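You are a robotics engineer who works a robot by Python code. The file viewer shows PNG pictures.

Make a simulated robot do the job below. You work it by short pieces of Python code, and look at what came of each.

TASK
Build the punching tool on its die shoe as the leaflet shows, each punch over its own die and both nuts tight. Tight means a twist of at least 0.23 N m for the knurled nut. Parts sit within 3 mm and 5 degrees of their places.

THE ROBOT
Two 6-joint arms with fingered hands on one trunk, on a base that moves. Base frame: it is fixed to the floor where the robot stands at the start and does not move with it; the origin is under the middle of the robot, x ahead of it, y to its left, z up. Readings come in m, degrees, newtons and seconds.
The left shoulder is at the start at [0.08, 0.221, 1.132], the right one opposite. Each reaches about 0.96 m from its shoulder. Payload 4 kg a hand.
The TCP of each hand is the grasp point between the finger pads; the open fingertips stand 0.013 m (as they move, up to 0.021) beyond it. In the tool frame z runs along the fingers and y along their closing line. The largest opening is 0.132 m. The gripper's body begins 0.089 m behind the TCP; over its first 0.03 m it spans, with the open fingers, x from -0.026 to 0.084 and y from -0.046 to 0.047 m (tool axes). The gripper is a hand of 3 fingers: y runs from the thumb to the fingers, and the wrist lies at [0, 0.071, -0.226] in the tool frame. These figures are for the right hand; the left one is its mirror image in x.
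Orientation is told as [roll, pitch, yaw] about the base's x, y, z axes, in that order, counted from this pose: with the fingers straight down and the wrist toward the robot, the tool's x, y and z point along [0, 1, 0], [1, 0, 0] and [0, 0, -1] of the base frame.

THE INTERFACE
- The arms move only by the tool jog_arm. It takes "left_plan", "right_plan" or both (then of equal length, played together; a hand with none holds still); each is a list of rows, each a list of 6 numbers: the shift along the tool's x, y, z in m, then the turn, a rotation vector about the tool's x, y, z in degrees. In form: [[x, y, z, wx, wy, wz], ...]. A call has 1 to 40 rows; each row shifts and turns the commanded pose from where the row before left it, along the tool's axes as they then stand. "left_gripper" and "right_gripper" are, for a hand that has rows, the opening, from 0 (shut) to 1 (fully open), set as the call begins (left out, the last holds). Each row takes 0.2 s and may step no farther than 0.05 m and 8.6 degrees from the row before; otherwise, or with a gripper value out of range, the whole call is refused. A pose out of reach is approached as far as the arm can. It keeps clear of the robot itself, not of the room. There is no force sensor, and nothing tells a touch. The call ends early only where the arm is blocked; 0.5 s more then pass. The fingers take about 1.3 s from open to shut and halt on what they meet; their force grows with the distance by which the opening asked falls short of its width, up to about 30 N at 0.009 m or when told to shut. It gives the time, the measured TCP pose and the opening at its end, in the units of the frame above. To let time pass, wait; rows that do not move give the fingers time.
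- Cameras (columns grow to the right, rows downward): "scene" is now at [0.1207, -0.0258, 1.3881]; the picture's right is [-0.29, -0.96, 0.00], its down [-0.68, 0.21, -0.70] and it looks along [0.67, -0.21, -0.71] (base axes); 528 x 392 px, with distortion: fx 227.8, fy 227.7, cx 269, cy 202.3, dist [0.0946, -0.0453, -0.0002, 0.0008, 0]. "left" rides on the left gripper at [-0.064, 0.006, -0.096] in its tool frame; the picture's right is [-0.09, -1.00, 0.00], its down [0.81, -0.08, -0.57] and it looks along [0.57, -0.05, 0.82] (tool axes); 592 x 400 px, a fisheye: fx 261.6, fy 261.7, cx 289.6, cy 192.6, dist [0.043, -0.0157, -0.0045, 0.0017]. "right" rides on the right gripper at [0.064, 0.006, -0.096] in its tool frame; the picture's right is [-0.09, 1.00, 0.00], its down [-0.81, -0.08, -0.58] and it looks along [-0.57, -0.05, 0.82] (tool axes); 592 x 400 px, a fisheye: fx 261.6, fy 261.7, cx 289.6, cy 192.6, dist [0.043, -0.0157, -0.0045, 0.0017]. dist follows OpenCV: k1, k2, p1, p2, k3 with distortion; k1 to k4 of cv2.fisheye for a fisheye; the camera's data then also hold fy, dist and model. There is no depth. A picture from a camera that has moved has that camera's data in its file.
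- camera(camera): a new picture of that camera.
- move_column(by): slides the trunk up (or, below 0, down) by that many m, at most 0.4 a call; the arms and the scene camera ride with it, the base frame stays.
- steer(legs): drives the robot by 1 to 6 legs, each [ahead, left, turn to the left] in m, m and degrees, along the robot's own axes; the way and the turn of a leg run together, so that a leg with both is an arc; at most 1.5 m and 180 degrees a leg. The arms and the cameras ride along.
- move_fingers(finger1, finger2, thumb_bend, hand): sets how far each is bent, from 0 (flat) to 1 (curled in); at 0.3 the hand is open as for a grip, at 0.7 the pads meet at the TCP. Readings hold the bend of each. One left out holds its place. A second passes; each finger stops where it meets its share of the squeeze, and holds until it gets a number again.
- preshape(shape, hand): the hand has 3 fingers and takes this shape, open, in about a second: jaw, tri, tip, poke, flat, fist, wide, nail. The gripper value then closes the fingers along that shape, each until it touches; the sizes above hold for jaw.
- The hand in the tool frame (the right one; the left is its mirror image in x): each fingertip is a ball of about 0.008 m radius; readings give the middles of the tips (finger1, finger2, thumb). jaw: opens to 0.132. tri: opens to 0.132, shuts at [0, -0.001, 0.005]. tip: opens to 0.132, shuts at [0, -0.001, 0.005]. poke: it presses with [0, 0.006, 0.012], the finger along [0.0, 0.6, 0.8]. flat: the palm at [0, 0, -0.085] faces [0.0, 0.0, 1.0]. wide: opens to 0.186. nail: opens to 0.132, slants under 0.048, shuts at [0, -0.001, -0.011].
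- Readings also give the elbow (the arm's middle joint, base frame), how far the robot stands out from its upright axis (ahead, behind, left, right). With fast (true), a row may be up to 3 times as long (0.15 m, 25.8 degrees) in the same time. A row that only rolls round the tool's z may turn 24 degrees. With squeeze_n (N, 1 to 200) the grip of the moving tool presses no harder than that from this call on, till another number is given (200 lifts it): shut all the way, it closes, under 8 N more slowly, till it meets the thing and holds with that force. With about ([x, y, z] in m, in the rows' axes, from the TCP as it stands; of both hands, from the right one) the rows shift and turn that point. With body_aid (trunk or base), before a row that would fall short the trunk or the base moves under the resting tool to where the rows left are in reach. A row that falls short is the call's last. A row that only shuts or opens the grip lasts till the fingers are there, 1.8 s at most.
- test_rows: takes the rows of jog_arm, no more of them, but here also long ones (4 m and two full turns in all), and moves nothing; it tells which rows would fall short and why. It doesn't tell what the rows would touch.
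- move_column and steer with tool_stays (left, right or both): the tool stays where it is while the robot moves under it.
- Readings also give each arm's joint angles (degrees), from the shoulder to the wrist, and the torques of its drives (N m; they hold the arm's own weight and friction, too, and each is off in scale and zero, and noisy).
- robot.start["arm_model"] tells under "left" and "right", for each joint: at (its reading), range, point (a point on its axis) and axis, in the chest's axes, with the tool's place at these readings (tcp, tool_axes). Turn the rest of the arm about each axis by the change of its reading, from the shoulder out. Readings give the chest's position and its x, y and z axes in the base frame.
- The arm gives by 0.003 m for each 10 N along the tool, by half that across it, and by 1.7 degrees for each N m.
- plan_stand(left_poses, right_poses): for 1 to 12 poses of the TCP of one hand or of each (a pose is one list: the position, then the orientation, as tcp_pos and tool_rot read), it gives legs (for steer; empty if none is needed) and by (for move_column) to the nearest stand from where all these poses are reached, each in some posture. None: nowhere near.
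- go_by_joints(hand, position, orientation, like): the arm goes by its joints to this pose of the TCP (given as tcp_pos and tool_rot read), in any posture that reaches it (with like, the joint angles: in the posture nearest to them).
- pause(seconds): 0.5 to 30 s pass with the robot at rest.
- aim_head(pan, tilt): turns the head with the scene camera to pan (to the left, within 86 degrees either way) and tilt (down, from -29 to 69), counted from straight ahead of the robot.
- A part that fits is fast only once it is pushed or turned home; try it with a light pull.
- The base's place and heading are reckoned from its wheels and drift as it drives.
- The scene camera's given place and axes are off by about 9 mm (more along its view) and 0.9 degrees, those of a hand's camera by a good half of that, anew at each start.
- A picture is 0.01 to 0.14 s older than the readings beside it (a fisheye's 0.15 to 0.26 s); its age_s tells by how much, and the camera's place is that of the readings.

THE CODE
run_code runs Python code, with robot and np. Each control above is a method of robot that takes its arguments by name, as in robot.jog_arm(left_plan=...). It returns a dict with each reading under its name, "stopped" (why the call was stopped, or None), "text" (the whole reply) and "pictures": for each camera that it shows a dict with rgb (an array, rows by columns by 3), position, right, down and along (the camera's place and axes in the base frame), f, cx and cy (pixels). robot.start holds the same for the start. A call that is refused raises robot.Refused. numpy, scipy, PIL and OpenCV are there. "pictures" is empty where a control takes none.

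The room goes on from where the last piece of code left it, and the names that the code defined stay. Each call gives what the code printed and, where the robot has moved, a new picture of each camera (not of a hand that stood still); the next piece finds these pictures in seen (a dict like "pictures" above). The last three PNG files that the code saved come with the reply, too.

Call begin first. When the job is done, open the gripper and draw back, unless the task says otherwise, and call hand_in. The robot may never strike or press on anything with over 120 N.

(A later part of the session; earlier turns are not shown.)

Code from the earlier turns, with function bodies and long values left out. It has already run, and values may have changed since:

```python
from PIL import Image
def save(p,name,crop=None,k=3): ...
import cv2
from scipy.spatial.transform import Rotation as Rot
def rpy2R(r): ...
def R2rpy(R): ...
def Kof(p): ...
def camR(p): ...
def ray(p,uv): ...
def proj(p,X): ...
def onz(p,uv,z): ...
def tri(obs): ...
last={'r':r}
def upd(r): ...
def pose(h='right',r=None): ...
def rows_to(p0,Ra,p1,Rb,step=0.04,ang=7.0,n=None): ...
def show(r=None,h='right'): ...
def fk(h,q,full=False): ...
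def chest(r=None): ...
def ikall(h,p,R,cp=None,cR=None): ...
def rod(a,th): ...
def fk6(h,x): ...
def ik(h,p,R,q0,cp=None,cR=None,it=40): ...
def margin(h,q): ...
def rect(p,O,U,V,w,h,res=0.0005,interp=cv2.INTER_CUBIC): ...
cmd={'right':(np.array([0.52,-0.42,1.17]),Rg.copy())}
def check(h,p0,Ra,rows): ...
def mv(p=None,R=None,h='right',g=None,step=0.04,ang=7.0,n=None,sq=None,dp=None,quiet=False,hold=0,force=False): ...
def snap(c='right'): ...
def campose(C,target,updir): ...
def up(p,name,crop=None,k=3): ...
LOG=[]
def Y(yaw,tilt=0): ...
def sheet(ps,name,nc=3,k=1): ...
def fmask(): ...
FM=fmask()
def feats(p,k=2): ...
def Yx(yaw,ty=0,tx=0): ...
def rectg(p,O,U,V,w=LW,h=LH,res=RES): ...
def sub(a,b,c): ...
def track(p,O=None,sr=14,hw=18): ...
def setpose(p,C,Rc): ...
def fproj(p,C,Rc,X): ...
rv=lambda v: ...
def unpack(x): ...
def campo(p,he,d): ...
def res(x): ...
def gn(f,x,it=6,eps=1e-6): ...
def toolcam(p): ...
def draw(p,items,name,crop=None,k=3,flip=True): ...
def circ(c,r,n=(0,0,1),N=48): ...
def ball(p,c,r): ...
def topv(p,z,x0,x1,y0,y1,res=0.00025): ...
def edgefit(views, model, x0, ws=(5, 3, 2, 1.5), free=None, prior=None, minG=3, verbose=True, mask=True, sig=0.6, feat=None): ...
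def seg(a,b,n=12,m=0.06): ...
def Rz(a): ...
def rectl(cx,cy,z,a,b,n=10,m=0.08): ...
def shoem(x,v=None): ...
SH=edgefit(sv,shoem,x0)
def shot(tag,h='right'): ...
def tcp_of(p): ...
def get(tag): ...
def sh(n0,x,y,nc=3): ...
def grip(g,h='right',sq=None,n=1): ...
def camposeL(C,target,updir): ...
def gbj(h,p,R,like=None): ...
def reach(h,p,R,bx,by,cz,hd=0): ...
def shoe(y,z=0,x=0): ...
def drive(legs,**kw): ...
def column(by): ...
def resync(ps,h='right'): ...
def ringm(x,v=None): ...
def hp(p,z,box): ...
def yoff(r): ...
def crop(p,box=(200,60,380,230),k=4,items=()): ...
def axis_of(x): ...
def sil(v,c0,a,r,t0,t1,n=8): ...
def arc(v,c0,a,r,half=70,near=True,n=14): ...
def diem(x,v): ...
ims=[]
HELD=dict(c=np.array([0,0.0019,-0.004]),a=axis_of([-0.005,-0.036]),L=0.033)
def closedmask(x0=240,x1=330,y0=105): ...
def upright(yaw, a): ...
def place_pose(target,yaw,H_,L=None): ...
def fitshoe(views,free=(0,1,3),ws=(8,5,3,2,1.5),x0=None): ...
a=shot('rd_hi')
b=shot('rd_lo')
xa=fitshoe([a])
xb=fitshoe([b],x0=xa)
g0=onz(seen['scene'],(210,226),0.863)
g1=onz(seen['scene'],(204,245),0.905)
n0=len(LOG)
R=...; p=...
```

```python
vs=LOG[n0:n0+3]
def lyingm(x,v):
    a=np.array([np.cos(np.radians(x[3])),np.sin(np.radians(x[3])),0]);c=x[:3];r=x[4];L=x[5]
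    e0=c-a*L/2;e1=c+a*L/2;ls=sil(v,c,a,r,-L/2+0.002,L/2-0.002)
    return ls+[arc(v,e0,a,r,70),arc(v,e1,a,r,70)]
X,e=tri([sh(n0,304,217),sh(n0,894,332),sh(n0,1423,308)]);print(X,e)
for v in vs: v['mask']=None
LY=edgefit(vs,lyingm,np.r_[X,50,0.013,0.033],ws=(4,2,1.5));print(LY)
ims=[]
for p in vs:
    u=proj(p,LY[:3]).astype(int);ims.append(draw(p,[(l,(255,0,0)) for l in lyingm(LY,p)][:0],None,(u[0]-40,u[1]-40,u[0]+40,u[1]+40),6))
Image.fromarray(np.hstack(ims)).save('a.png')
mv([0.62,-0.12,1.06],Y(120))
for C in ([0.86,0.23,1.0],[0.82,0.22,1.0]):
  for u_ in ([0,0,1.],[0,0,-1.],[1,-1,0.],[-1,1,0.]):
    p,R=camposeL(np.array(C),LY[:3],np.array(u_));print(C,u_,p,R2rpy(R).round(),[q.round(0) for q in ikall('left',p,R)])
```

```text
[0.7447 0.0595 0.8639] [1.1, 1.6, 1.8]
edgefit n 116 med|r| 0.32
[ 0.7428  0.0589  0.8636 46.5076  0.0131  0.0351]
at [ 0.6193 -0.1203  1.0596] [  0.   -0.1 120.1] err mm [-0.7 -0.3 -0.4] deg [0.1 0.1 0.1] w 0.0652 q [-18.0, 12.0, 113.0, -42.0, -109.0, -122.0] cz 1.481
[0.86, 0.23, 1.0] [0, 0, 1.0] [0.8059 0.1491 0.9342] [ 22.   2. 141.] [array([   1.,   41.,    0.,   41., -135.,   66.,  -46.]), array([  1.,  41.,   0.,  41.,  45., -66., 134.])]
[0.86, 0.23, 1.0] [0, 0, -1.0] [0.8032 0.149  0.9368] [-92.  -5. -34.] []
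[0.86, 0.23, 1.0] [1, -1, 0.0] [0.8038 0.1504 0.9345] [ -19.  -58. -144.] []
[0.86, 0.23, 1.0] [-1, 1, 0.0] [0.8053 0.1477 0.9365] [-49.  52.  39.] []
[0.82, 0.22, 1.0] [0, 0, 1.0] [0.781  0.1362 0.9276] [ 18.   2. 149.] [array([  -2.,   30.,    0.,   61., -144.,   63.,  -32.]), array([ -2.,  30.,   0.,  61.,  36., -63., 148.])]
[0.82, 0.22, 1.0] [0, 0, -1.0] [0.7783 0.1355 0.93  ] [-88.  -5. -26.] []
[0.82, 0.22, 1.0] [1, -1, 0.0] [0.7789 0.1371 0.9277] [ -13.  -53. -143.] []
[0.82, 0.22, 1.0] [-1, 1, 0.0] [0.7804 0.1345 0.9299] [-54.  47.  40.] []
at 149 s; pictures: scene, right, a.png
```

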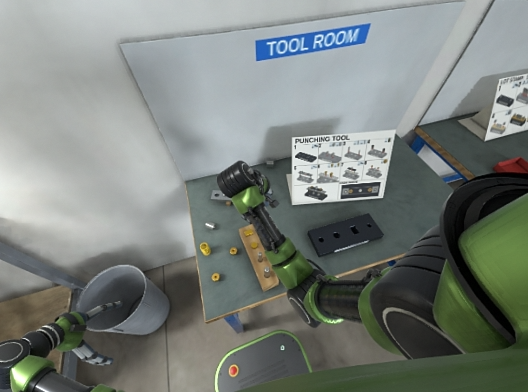

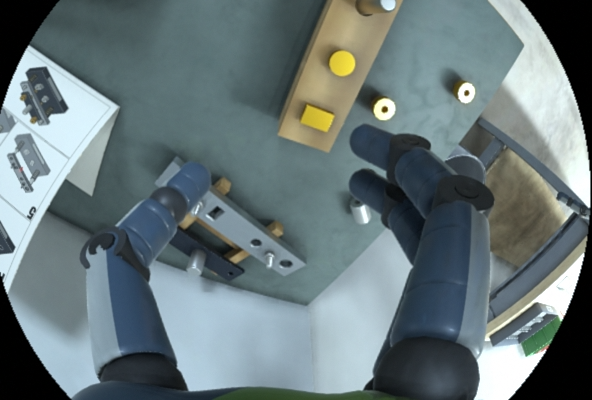

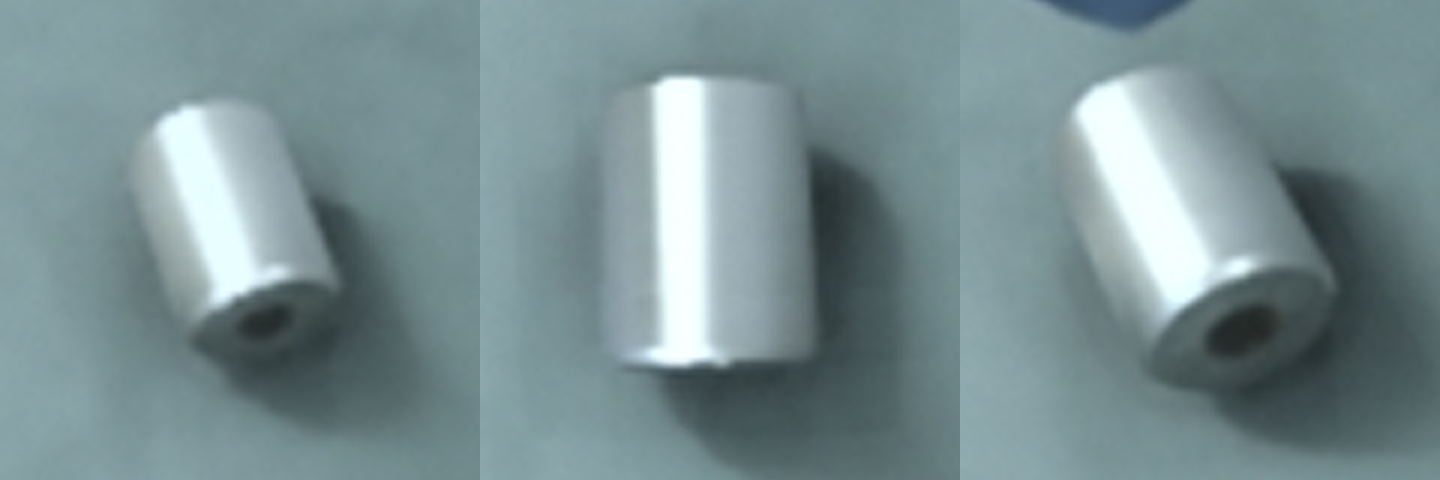

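```python
bx,by=0.1129,0.0313
for cz in (1.48,1.40,1.33):
    print(cz,[(t,reach('right',[0.7428,0.0589,0.868],Y(136.5,t),bx,by,cz)) for t in (0,10,20,30)])
for yaw in (90,110,130,150):
    print(yaw,[(t,reach('right',[0.60,-0.25,0.872],Y(yaw,t),bx,by,1.48)) for t in (30,0,-30,-50,-60)])
```

```text
1.48 [(0, (38, [-31, 37, 40, -41, -70, -94], 1.21)), (10, None), (20, None), (30, None)]
1.4 [(0, (32, [-31, 34, 60, -38, -83, -105], 1.11)), (10, (30, [-32, 43, 43, -41, -85, -105], 1.15)), (20, None), (30, None)]
1.33 [(0, (23, [-31, 34, 70, -38, -92, -111], 1.04)), (10, (20, [-32, 42, 57, -41, -95, -113], 1.08)), (20, (20, [-33, 51, 37, -43, -95, -113], 1.13)), (30, None)]
90 [(30, (8, [-1, 24, 57, -42, -107, -103], 1.16)), (0, (21, [-1, 4, 90, -40, -94, -92], 1.11)), (-30, (45, [-2, -13, 102, -45, -69, -68], 1.11)), (-50, (46, [-3, -20, 100, -60, -51, -40], 1.11)), (-60, (44, [-3, -22, 95, -74, -45, -20], 1.12))]
110 [(30, (17, [-5, 19, 65, -47, -98, -117], 1.14)), (0, (33, [-1, 1, 94, -38, -82, -108], 1.11)), (-30, (43, [7, -15, 104, -32, -51, -94], 1.11)), (-50, (45, [13, -21, 101, -33, -23, -80], 1.12)), (-60, (44, [17, -22, 96, -48, -9, -60], 1.12))]
130 [(30, (27, [-8, 12, 75, -48, -88, -130], 1.12)), (0, (45, [1, -3, 98, -31, -70, -127], 1.1)), (-30, (39, [16, -14, 103, -4, -41, -133], 1.11)), (-50, (8, [27, -17, 97, 39, -27, -164], 1.11)), (-60, (1, [32, -16, 91, 69, -27, 171], 1.11))]
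150 [(30, (28, [-10, 5, 84, -47, -75, -144], 1.11)), (0, (22, [4, -5, 100, -19, -60, -150], 1.1)), (-30, (1, [23, -10, 100, 24, -47, -171], 1.1)), (-50, (4, [34, -9, 90, 57, -48, 168], 1.1)), (-60, (12, [38, -7, 83, 72, -51, 160], 1.1))]
at 149 s; pictures: none, as the robot has not moved
```

```python
R=Y(136.5);c=np.array([LY[0],LY[1],0.8665])
mv([0.72,0.04,1.0],R,g=0.34);mv(c+[0,0,0.03],R);mv(c,R,step=0.01)
a=shot('pre');a['mask']=None
x=edgefit([a],lyingm,LY,ws=(4,2,1.5),free=[0,1,3]);pt,Rt=tcp_of(a);print(x,'in tool',Rt.T@(x[:3]-pt))
r=grip(0,sq=20);b=shot('closed');print(b['w'],b['tips'],last['r']['right_bend'])
mv(dp=[0,0,0.005])
for i in range(3):
    r=upd(robot.pause(seconds=3));print(r['right_grip_width'],r['right_fingertips'],r['right_bend'])
c_=shot('lifted')
Image.fromarray(np.hstack([crop(v,(220,80,350,220),4) for v in (a,b,c_)])).save('a.png')
```

```text
at [0.7199 0.0412 0.9987] [  0.3  -0.1 136.2] err mm [-0.1  1.2 -1.3] deg [-0.1  0.3 -0.3] w 0.0455 q [-30.0, 29.0, 76.0, -38.0, -92.0, -112.0] cz 1.4806
at [0.742  0.058  0.8958] [  0.2  -0.1 136.1] err mm [-0.8 -0.9 -0.7] deg [-0.1  0.2 -0.4] w 0.0458 q [-31.0, 35.0, 49.0, -40.0, -75.0, -98.0] cz 1.4806
at [0.7438 0.0585 0.8649] [  0.2  -0.1 136.1] err mm [ 1.  -0.4 -1.6] deg [-0.1  0.2 -0.4] w 0.0458 q [-31.0, 38.0, 40.0, -41.0, -70.0, -94.0] cz 1.4806
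edgefit n 35 med|r| 0.32
[ 0.7425  0.0594  0.8636 46.0195  0.0131  0.0351] in tool [-0.0004  0.0014  0.0015]
0.023 [[ 0.0117  0.0179  0.0049]
 [-0.0128  0.0184  0.0044]
 [-0.0002 -0.0196  0.003 ]] [0.64, 0.64, 0.63]
at [0.7428 0.0588 0.8705] [  0.1  -0.1 136.3] err mm [ 0.  -0.1 -1. ] deg [-0.   0.1 -0.2] w 0.023 q [-31.0, 37.0, 41.0, -41.0, -71.0, -94.0] cz 1.4806
0.0232 [[0.0117, 0.0179, 0.0049], [-0.0118, 0.0185, 0.0039], [-0.0002, -0.0196, 0.003]] [0.64, 0.64, 0.63]
0.0232 [[0.0117, 0.0179, 0.0049], [-0.0118, 0.0185, 0.0039], [-0.0002, -0.0196, 0.003]] [0.64, 0.64, 0.63]
0.0226 [[0.0126, 0.0169, 0.0049], [-0.0121, 0.0171, 0.004], [0.0006, -0.0202, 0.0032]] [0.65, 0.65, 0.63]
at 167 s; pictures: scene, right, a.png
```

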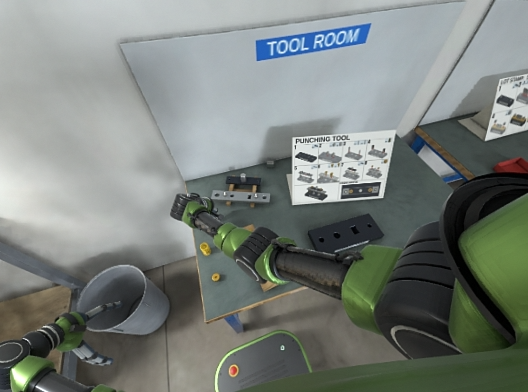

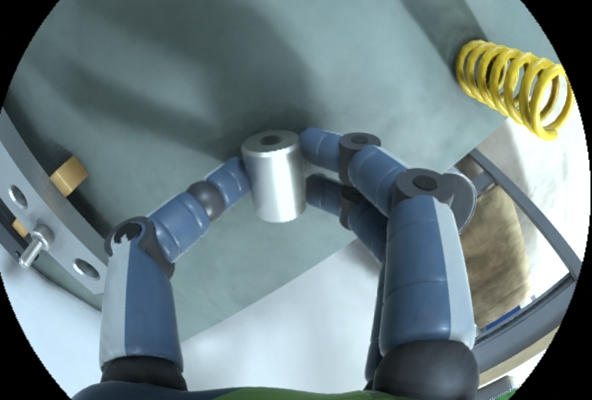

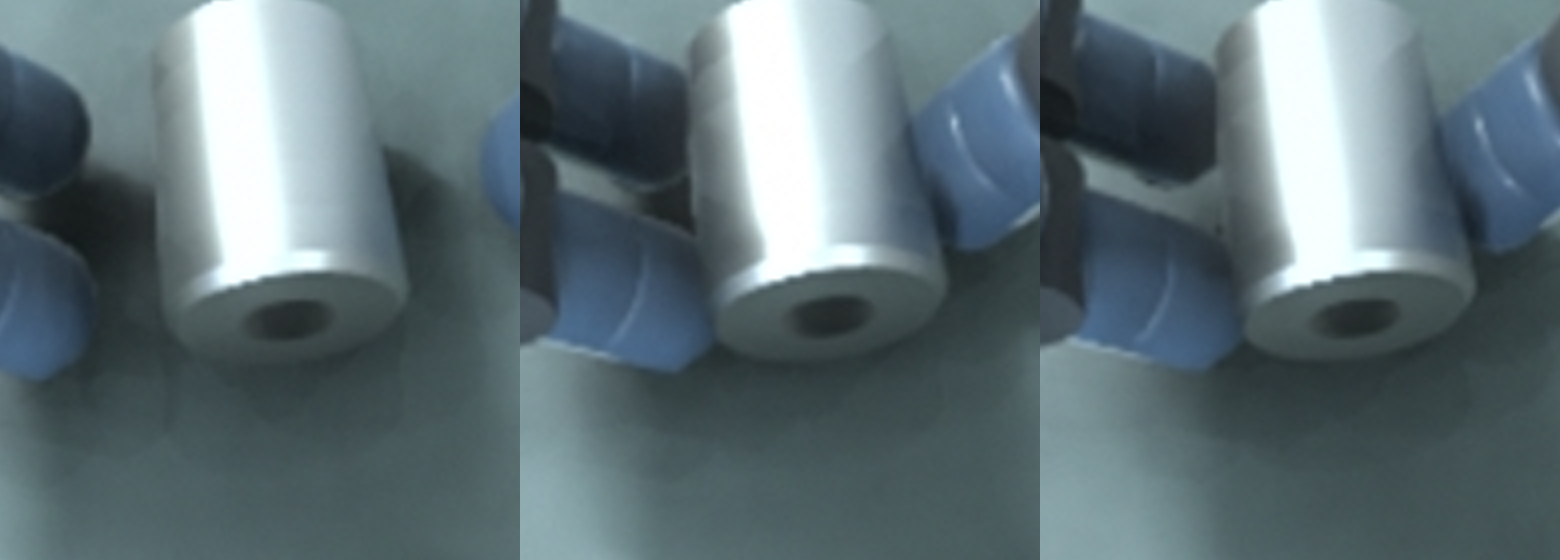

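```python
def tipstr(r=None,h='right'):
    r=r or last['r'];return 't%.1f w%.1f '%(r['time'],r[h+'_grip_width']*1000)+str((np.array(r[h+'_fingertips'])*1000).round(1).tolist())
ps=[shot('s0')];print(tipstr())
for i in range(3):
    mv(dp=[-0.015,-0.035,0],quiet=True);print(tipstr());mv(dp=[0.015,0.035,0],quiet=True);print(tipstr())
ps.append(shot('s1'))
for i in range(3):
    upd(robot.pause(seconds=5));print(tipstr())
ps.append(shot('s2'))
Image.fromarray(np.hstack([crop(v,(220,90,350,240),4) for v in ps])).save('a.png')
```

```text
t167.1 w22.6 [[12.6, 16.9, 4.9], [-12.1, 17.1, 4.0], [0.6, -20.2, 3.2]]
t168.0 w22.6 [[12.6, 16.9, 4.9], [-12.1, 17.1, 4.0], [0.6, -20.2, 3.2]]
t168.9 w22.6 [[12.6, 16.9, 4.9], [-12.1, 17.1, 4.0], [0.6, -20.2, 3.2]]
t169.8 w22.6 [[12.6, 16.9, 4.9], [-12.1, 17.1, 4.0], [0.6, -20.2, 3.2]]
t170.7 w22.6 [[12.6, 16.9, 4.9], [-12.1, 17.1, 4.0], [0.6, -20.2, 3.2]]
t171.6 w22.6 [[12.6, 16.9, 4.9], [-12.1, 17.1, 4.0], [0.6, -20.2, 3.2]]
t172.5 w21.9 [[12.6, 16.9, 4.9], [-11.7, 17.5, 5.5], [-0.4, -20.2, 3.7]]
t178.0 w21.9 [[12.6, 16.9, 4.9], [-11.8, 16.9, 4.0], [-0.4, -20.2, 3.7]]
t183.0 w21.9 [[12.6, 16.9, 4.9], [-11.8, 16.9, 4.0], [-0.4, -20.2, 3.7]]
t188.0 w22.4 [[12.6, 16.9, 4.9], [-11.8, 16.9, 4.0], [-0.4, -20.2, 3.7]]
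at 188 s; pictures: scene, a.png
```

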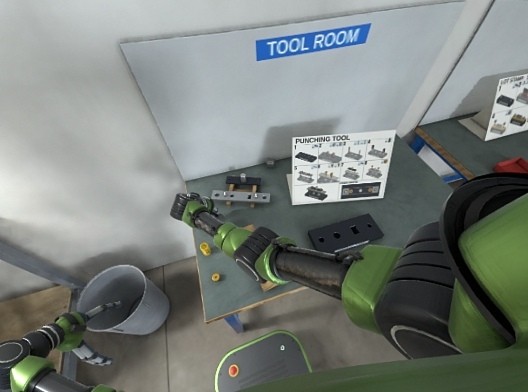

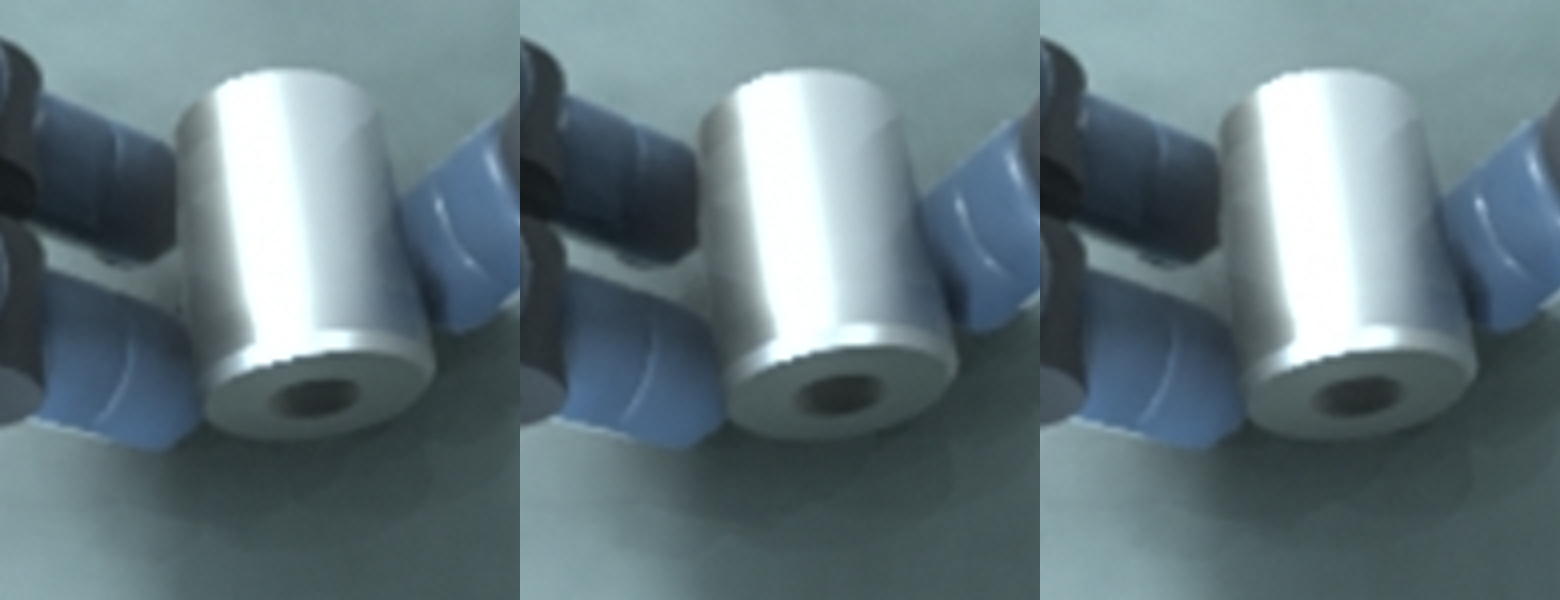

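```python
def carry(p=None,R=None,wmin=0.01,step=0.015,ang=4.0,chunk=0.08,h='right',dp=None,verbose=False):
    p0,Ra=cmd[h]
    if dp is not None: p=p0+np.array(dp)
    p=p0 if p is None else np.array(p,float);R=Ra if R is None else R
    w=Rot.from_matrix(Ra.T@R).as_rotvec()
    if check(h,p0,Ra,rows_to(p0,Ra,p,R))[0] is None: raise Exception('path unreachable')
    n=max(1,int(np.ceil(np.linalg.norm(p-p0)/chunk)),int(np.ceil(np.degrees(np.linalg.norm(w))/25)))
    for i in range(1,n+1):
        r=mv(p0+(p-p0)*i/n,Ra@rv(w*i/n),h=h,step=step,ang=ang,quiet=i<n)
        if verbose: print('  ',tipstr(r,h))
        if r[h+'_grip_width']<wmin: raise Exception('LOST at %s'%str(cmd[h][0]))
    print('  ',tipstr(r,h))
carry([0.735,0.03,0.935]);carry([0.70,-0.12,0.935],Y(120));carry([0.64,-0.225,0.92],Y(110));carry([0.64,-0.225,0.8660],step=0.008)
r=grip(0.34,sq=20);a=shot('laid');a['mask']=None
LY2=edgefit([a],lyingm,np.r_[0.64,-0.225,LY[2],20,LY[4:]],ws=(5,3,2,1.5),free=[0,1,3]);print(LY2)
draw(a,[(l,(255,0,0)) for l in lyingm(LY2,a)],'a.png',(180,60,400,240),4)
```

```text
at [0.7361 0.0291 0.934 ] [  0.   -0.1 136.1] err mm [ 1.1 -0.9 -1. ] deg [ 0.1  0.1 -0.4] w 0.0224 q [-28.0, 30.0, 65.0, -38.0, -82.0, -106.0] cz 1.481
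   t190.0 w22.4 [[12.6, 16.9, 4.9], [-11.8, 16.9, 4.0], [-0.4, -20.2, 3.7]]
at [ 0.6999 -0.1204  0.9353] [  0.   -0.2 120. ] err mm [-0.1 -0.4  0.3] deg [0.2 0.1 0. ] w 0.0224 q [-15.0, 17.0, 84.0, -38.0, -89.0, -108.0] cz 1.4813
   t193.6 w22.4 [[12.6, 16.9, 4.9], [-11.8, 16.9, 4.0], [-0.4, -20.2, 3.7]]
at [ 0.6402 -0.2241  0.9202] [  0.4   0.1 110.1] err mm [0.2 0.9 0.2] deg [-0.2  0.3  0.1] w 0.0224 q [-4.0, 7.0, 95.0, -38.0, -89.0, -110.0] cz 1.4813
   t196.6 w22.4 [[12.6, 16.9, 4.9], [-11.8, 16.9, 4.0], [-0.4, -20.2, 3.7]]
at [ 0.6403 -0.2252  0.8673] [  0.1  -0.3 110.2] err mm [ 0.3 -0.2  1.3] deg [0.2 0.2 0.2] w 0.0224 q [-4.0, 7.0, 86.0, -38.0, -82.0, -104.0] cz 1.4813
   t198.6 w22.4 [[12.6, 16.9, 4.9], [-11.8, 16.9, 4.0], [-0.4, -20.2, 3.7]]
edgefit n 18 med|r| 0.17
[ 0.6407 -0.2266  0.8636 24.3733  0.0131  0.0351]
at 200 s; pictures: scene, right, a.png
```

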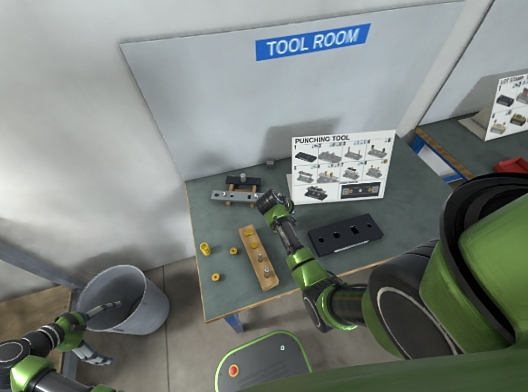

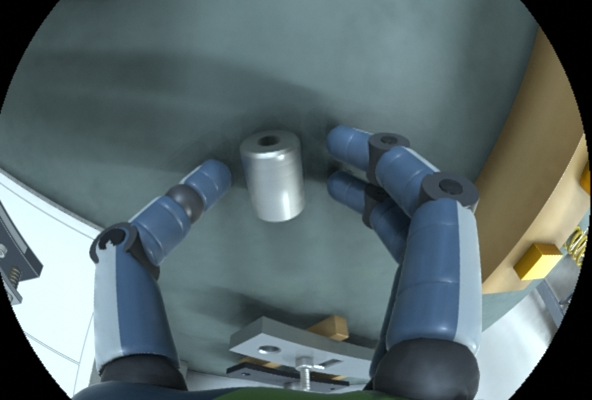

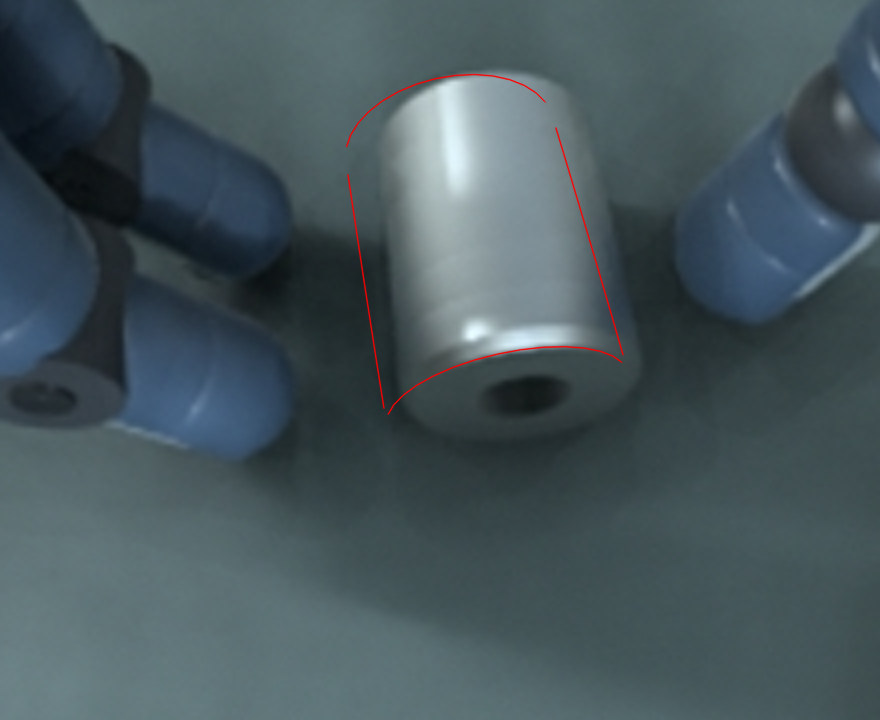

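```python
LY2=edgefit([a],lyingm,np.r_[0.6412,-0.2285,LY[2],20,LY[4:]],ws=(4,3,2,1.5),free=[0,1,3],minG=2);print(LY2)
ax=np.array([np.cos(np.radians(LY2[3])),np.sin(np.radians(LY2[3])),0])
R=Y(LY2[3]+90,26);M=LY2[:3]+ax*0.002+[0,0,0.001]+R[:,1]*0.0006
mv(dp=[0,0,0.012],step=0.01);mv(M-R[:,2]*0.0045+[0,0,0.012],R,ang=5);mv(M-R[:,2]*0.0045,R,step=0.005)
a=shot('pre')
r=grip(0,sq=20);b=shot('closed');print(tipstr())
mv(dp=[0,0,0.010],step=0.005);c_=shot('lifted');print(tipstr())
Image.fromarray(np.hstack([crop(v,(220,90,350,240),4,[(l,(255,0,0)) for l in lyingm(LY2,v)] if v is a else []) for v in (a,b,c_)])).save('a.png')
```

```text
edgefit n 36 med|r| 0.16
[ 0.6418 -0.2295  0.8636 20.1606  0.0131  0.0351]
at [ 0.6393 -0.2251  0.8785] [  0.1  -0.3 110.2] err mm [-0.7 -0.1  0.5] deg [0.2 0.2 0.2] w 0.0447 q [-4.0, 7.0, 88.0, -38.0, -84.0, -106.0] cz 1.4813
at [ 0.6463 -0.2285  0.8819] [ 26.1   0.2 110.1] err mm [ 1.  -1.   1.2] deg [-0.2  0.  -0.1] w 0.0447 q [-7.0, 25.0, 60.0, -45.0, -96.0, -113.0] cz 1.4813
at [ 0.6462 -0.2277  0.8693] [ 26.    0.  110.1] err mm [ 0.9 -0.2  0.6] deg [-0.  -0.  -0.1] w 0.0448 q [-7.0, 25.0, 57.0, -45.0, -95.0, -112.0] cz 1.4813
t207.3 w22.2 [[12.2, 16.7, 4.8], [-12.2, 20.1, 5.4], [0.3, -17.5, 3.3]]
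at [ 0.6458 -0.228   0.8778] [ 26.1   0.2 110.1] err mm [ 0.5 -0.5 -0.9] deg [-0.2  0.  -0.1] w 0.0212 q [-7.0, 25.0, 59.0, -45.0, -96.0, -113.0] cz 1.4813
t209.0 w21.2 [[11.7, 16.0, 4.6], [-12.5, 18.7, 4.5], [0.6, -17.9, 2.8]]
at 209 s; pictures: scene, right, a.png
```

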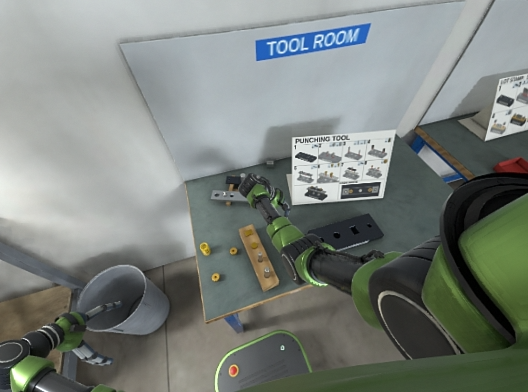

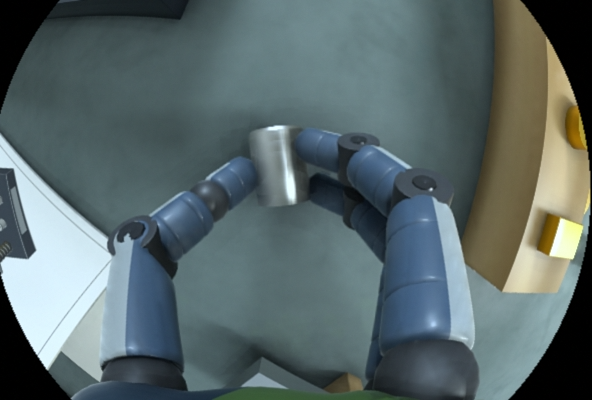

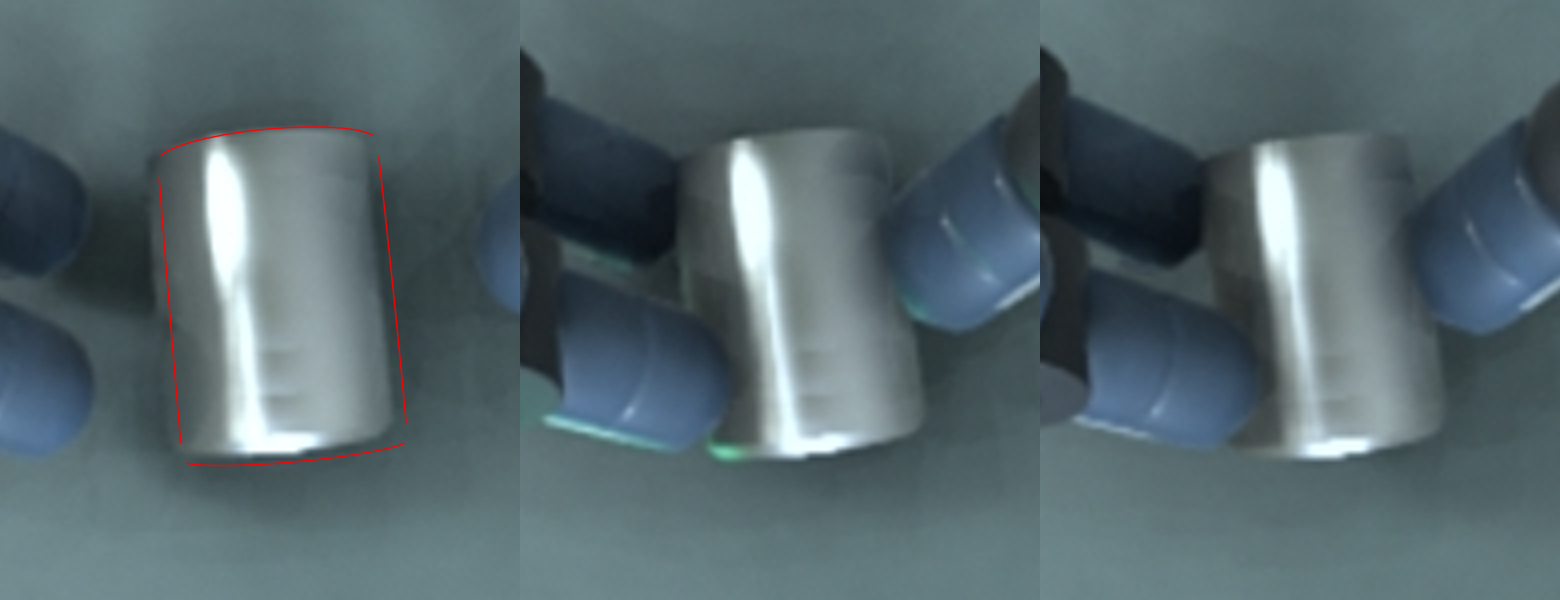

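```python
pt,Rt=cmd['right'];dc=Rt.T@(LY2[:3]+[0,0,0.010]-pt);da=Rt.T@ax;print(dc,da)
C=np.array([0.655,-0.222,0.879])
for yaw,t in ((105,10),(98,-10),(93,-30),(92,-48)):
    R=Y(yaw,t);carry(C-R@dc,R,ang=4)
a=shot('tilted');R=cmd['right'][1];print('die axis',R@da)
up(a,'a.png',None,2)
```

```text
[ 0.0014 -0.0006  0.0063] [-0.8988 -0.     -0.4384]
at [ 0.658  -0.2222  0.8849] [ 10.2  -0.2 105.2] err mm [ 0.8 -1.4 -0. ] deg [0.1 0.2 0.2] w 0.0212 q [-6.0, 17.0, 75.0, -41.0, -93.0, -105.0] cz 1.4813
   t211.1 w21.2 [[11.7, 16.0, 4.6], [-12.5, 18.7, 4.5], [0.6, -17.9, 2.8]]
at [ 0.6553 -0.2225  0.8849] [-9.8 -0.1 97.9] err mm [ 0.1 -1.1 -0.5] deg [ 0.1  0.2 -0.1] w 0.0212 q [-5.0, 6.0, 90.0, -40.0, -85.0, -90.0] cz 1.48
   t212.7 w21.2 [[11.7, 16.0, 4.6], [-12.5, 18.7, 4.5], [0.6, -17.9, 2.8]]
at [ 0.6525 -0.2213  0.8848] [-29.7   0.   92.9] err mm [-0.5  0.2 -0.3] deg [-0.   0.3 -0.1] w 0.0216 q [-6.0, -5.0, 97.0, -44.0, -71.0, -70.0] cz 1.48
   t214.3 w21.6 [[11.7, 16.0, 4.6], [-12.5, 18.7, 4.5], [0.6, -17.9, 2.8]]
at [ 0.6521 -0.2215  0.8843] [-48.   0.  92.] err mm [0.9 0.  0.1] deg [ 0. -0. -0.] w 0.0216 q [-7.0, -12.0, 97.0, -56.0, -56.0, -45.0] cz 1.48
   t215.8 w21.6 [[11.7, 16.0, 4.6], [-12.5, 18.7, 4.5], [0.6, -17.9, 2.8]]
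die axis [0.2755 0.0096 0.9613]
at 216 s; pictures: scene, right, a.png
```

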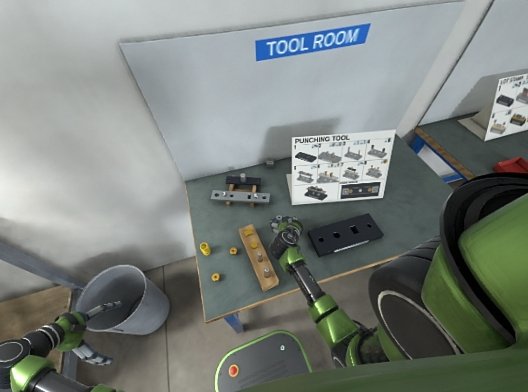

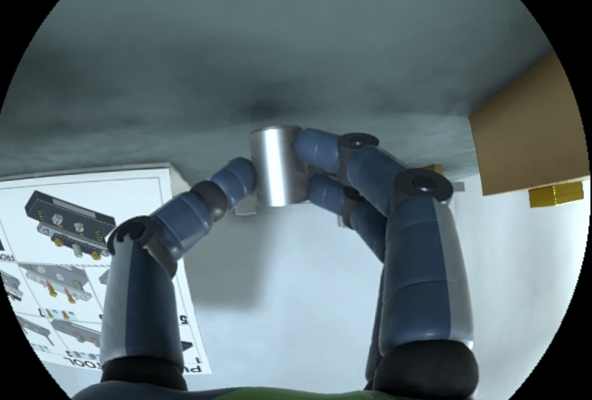

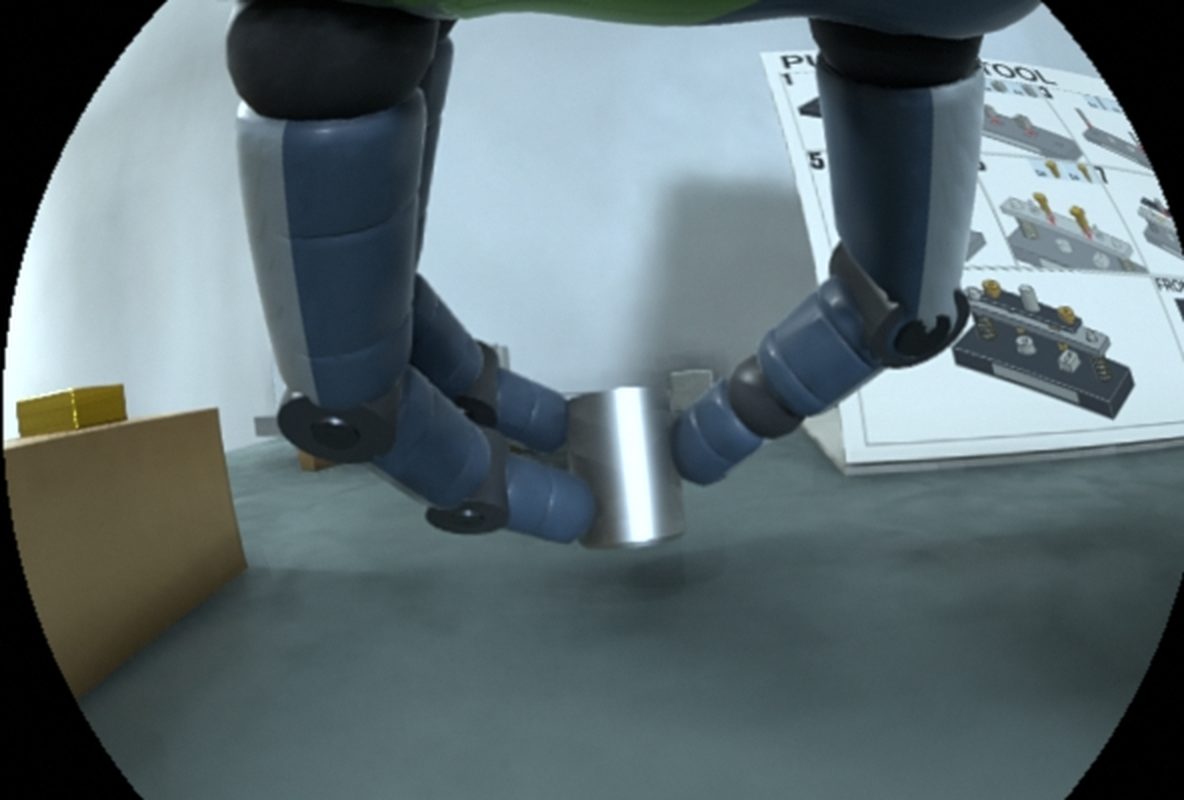

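```python
R=Y(92,-51);mv(C-R@dc,R);mv(dp=[0,0,-0.009],step=0.003)
for g in (0.2,0.24,0.36): grip(g);print(tipstr())
a=shot('released')
mv(dp=[-0.02,0,0.04],step=0.015);b=shot('back')
Image.fromarray(np.hstack([crop(v,(180,40,400,240),3) for v in (a,b)])).save('a.png')
```

```text
at [ 0.6496 -0.2212  0.8836] [-50.9   0.   91.9] err mm [-1.4  0.3 -0.4] deg [-0.   0.1 -0.1] w 0.0216 q [-7.0, -13.0, 96.0, -60.0, -54.0, -40.0] cz 1.4812
at [ 0.6521 -0.2208  0.8759] [-50.9  -0.1  91.9] err mm [1.1 0.7 0.9] deg [ 0.1  0.1 -0.1] w 0.0215 q [-7.0, -13.0, 94.0, -60.0, -53.0, -39.0] cz 1.4812
t219.0 w25.9 [[11.8, 18.0, 4.9], [-11.8, 21.7, 4.5], [0.3, -19.9, 2.8]]
t220.1 w31.0 [[11.5, 23.3, 4.7], [-12.0, 23.0, 5.8], [0.1, -24.9, 3.3]]
t220.8 w46.4 [[11.6, 32.2, 4.9], [-11.7, 30.7, 5.8], [-0.3, -32.5, 4.3]]
at [ 0.6313 -0.2216  0.9131] [-50.9   0.1  91.8] err mm [ 0.3 -0.1 -1.9] deg [-0.1  0.1 -0.2] w 0.0466 q [-7.0, -17.0, 104.0, -57.0, -56.0, -45.0] cz 1.4812
at 223 s; pictures: scene, right, a.png
```

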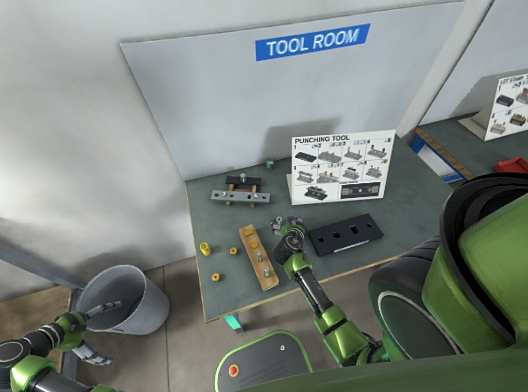

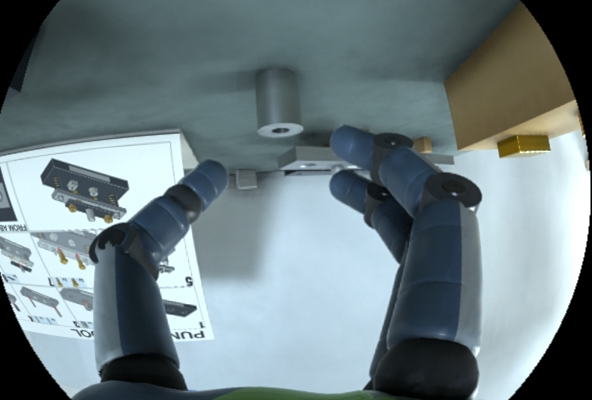

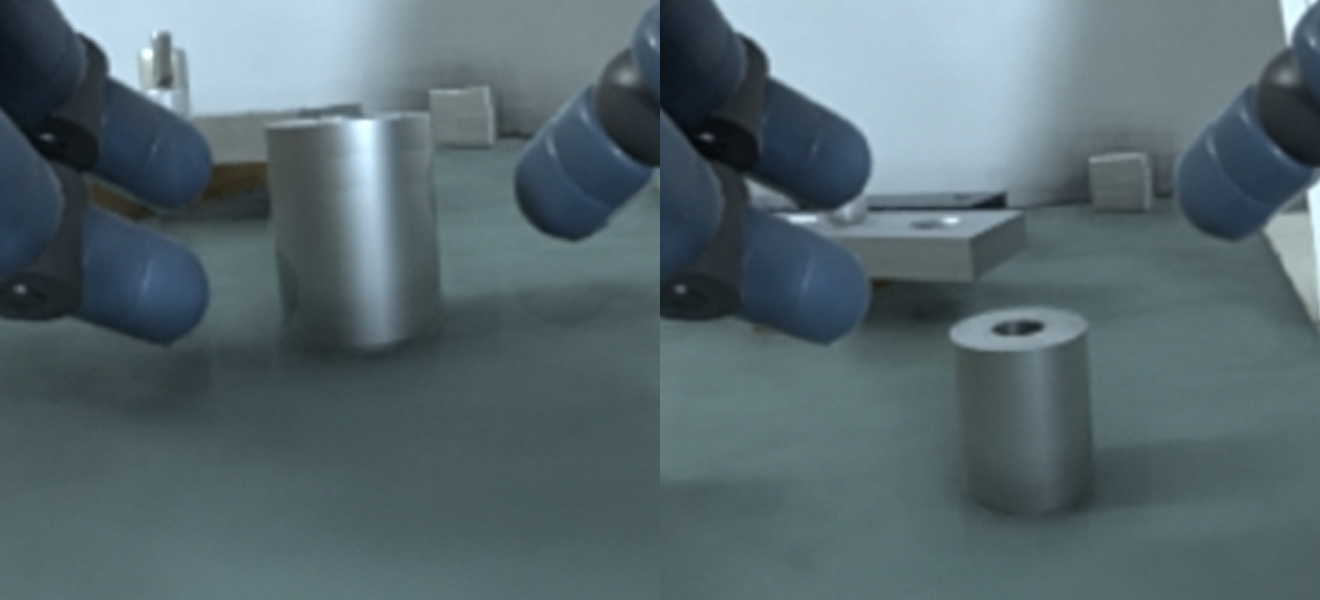

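```python
n0=len(LOG)
mv([0.64,-0.222,0.93],Y(92,-25));shot('u1');mv([0.65,-0.222,0.91],Y(100,0));shot('u2')
vs=[get('back'),get('u1'),get('u2')]
for v in vs: v['mask']=None
X,e=tri([(vs[0],(280,130)),(vs[2],proj(vs[2],[0.651,-0.223,0.885]))]);print(X,e)
X=onz(vs[0],(280,130),0.885)
RD=edgefit(vs,ringm,np.r_[X,0.013,0.005],ws=(6,3,2,1.5));print(RD)
ims=[]
for p in vs:
    u=proj(p,RD[:3]).astype(int);ims.append(draw(p,[(l,(255,0,0)) for l in ringm(RD)]+[(circ([RD[0],RD[1],0.85],0.0115),(0,255,0))],None,(u[0]-45,u[1]-75,u[0]+45,u[1]+35),5))
Image.fromarray(np.hstack(ims)).save('a.png')
```

```text
at [ 0.6402 -0.2234  0.9299] [-24.9  -0.2  91.8] err mm [ 0.2 -1.4 -0.1] deg [ 0.2  0.1 -0.2] w 0.0466 q [-6.0, -4.0, 106.0, -42.0, -82.0, -78.0] cz 1.4804
at [ 0.6495 -0.2223  0.9096] [ 0.   0.1 99.7] err mm [-0.5 -0.3 -0.4] deg [-0.1 -0.  -0.3] w 0.0466 q [-5.0, 10.0, 89.0, -40.0, -94.0, -100.0] cz 1.4811
[ 0.6497 -0.2221  0.8876] [1.7, 1.8]
edgefit n 144 med|r| 0.26
[ 0.659  -0.2212  0.8849  0.0131  0.0051]
at 227 s; pictures: scene, right, a.png
```

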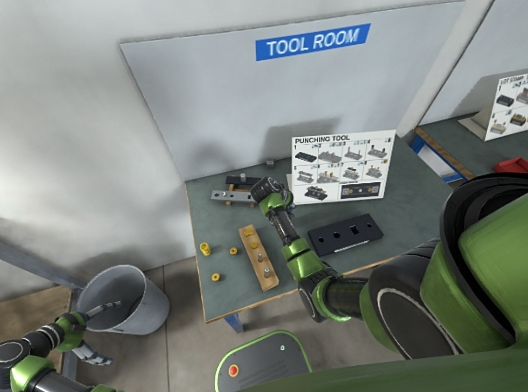

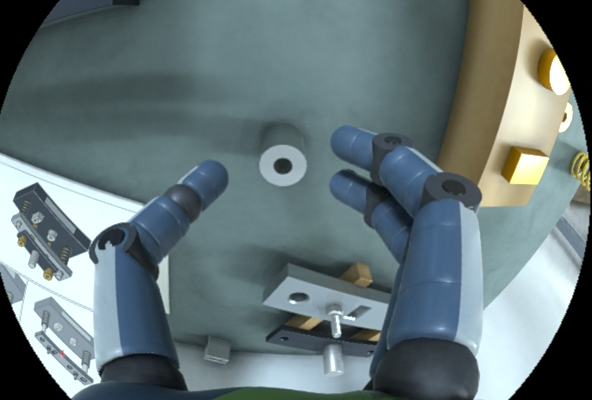

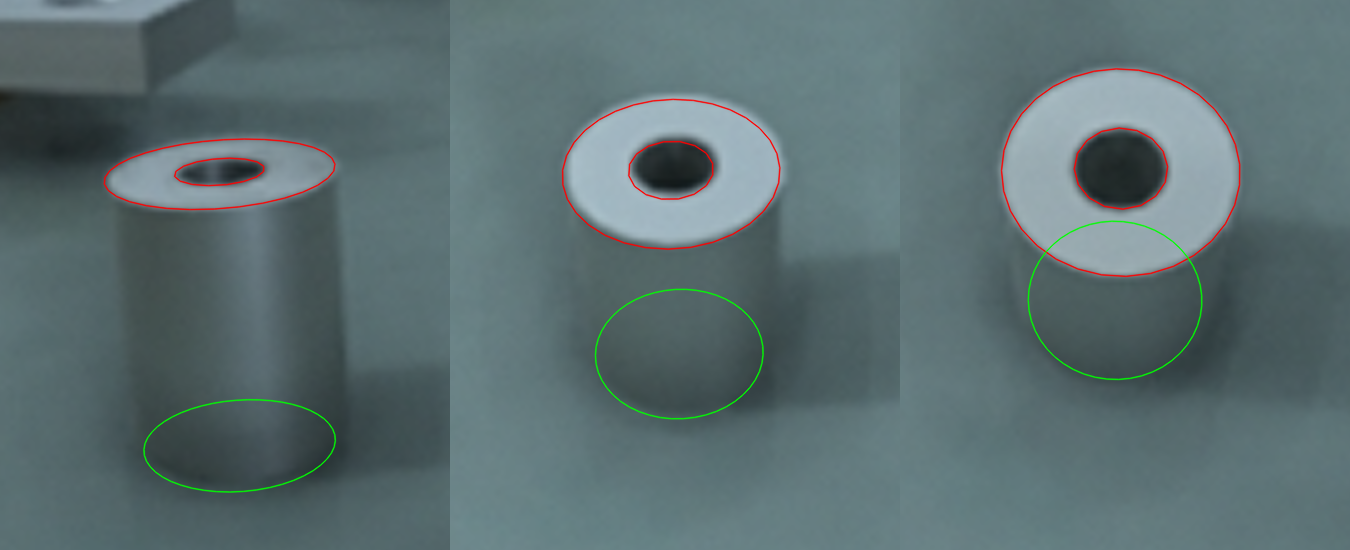

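```python
R=Y(92);c=np.array([RD[0],RD[1],0.882])
mv(c-R[:,1]*yoff(0.013)+[0,0,0.02],R,g=0.3);mv(c-R[:,1]*yoff(0.013),R,step=0.008)
ps=[shot('pre')]
grip(0,sq=20);print(tipstr());ps.append(shot('c'))
mv(dp=[0,0,0.003]);print(tipstr())
for i in range(4):
    upd(robot.pause(seconds=3));print(tipstr());ps.append(shot('h%d'%i))
    if last['r']['right_grip_width']<0.012: break
def held_die(p):
    q=toolcam(p);q['mask']=None
    x=edgefit([q],diem,[0,0.001,-0.003,0,0,0.0131,0.005,0.0335],ws=(5,3,2,1.5),free=[0,1,2,3,4],minG=2,prior=lambda y:[(y[2]+0.003)/0.004],verbose=False);return x,q
ims=[]
for p in ps:
    x,q=held_die(p);print(p['tag'],(x[:3]*1000).round(1),np.degrees(x[3:5]).round(1));ims.append(crop(q,(220,100,350,220),4,[(l,(255,0,0)) for l in diem(x,q)]))
while len(ims)<6: ims.append(ims[-1]*0)
Image.fromarray(np.vstack([np.hstack(ims[:3]),np.hstack(ims[3:])])).save('a.png')
```

```text
at [ 0.659  -0.223   0.9017] [ 0.1  0.2 91.9] err mm [-0.1 -0.6 -0.3] deg [-0.2  0.1 -0.1] w 0.0392 q [-5.0, 13.0, 84.0, -40.0, -97.0, -92.0] cz 1.4817
at [ 0.6597 -0.2244  0.8823] [-0.   0.2 91.9] err mm [ 0.6 -2.   0.3] deg [-0.2 -0.  -0.1] w 0.0396 q [-5.0, 13.0, 80.0, -40.0, -94.0, -90.0] cz 1.4817
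t230.6 w18.3 [[12.4, 17.6, 5.0], [-12.6, 17.2, 4.5], [0.5, -15.5, 3.1]]
at [ 0.6594 -0.2224  0.8851] [ 0.1  0.2 91.9] err mm [0.3 0.  0.1] deg [-0.2  0.1 -0.1] w 0.0185 q [-5.0, 13.0, 80.0, -40.0, -95.0, -90.0] cz 1.4817
t231.9 w18.5 [[12.4, 17.6, 5.0], [-12.6, 17.2, 4.5], [0.5, -15.5, 3.1]]
t234.9 w19.5 [[12.4, 17.6, 5.0], [-12.3, 16.8, 4.1], [0.6, -17.4, 2.6]]
t238.4 w19.5 [[12.4, 17.6, 5.0], [-12.3, 16.8, 4.1], [0.6, -17.4, 2.6]]
t241.9 w19.5 [[12.4, 17.6, 5.0], [-12.3, 16.8, 4.1], [0.6, -17.4, 2.6]]
t245.4 w19.5 [[12.4, 17.6, 5.0], [-12.3, 16.8, 4.1], [0.6, -17.4, 2.6]]
pre [-0.8  1.8 -3. ] [-0.8  0.2]
c [-1.   2.6 -3.6] [-0.4 -1.9]
h0 [-1.1  1.9 -3.5] [-1.  -1.4]
h1 [-1.   1.9 -3.6] [-0.7 -1.2]
h2 [-1.   1.9 -3.6] [-0.8 -1.2]
h3 [-1.1  1.9 -3.4] [-1.2 -1.5]
at 246 s; pictures: scene, right, a.png
```

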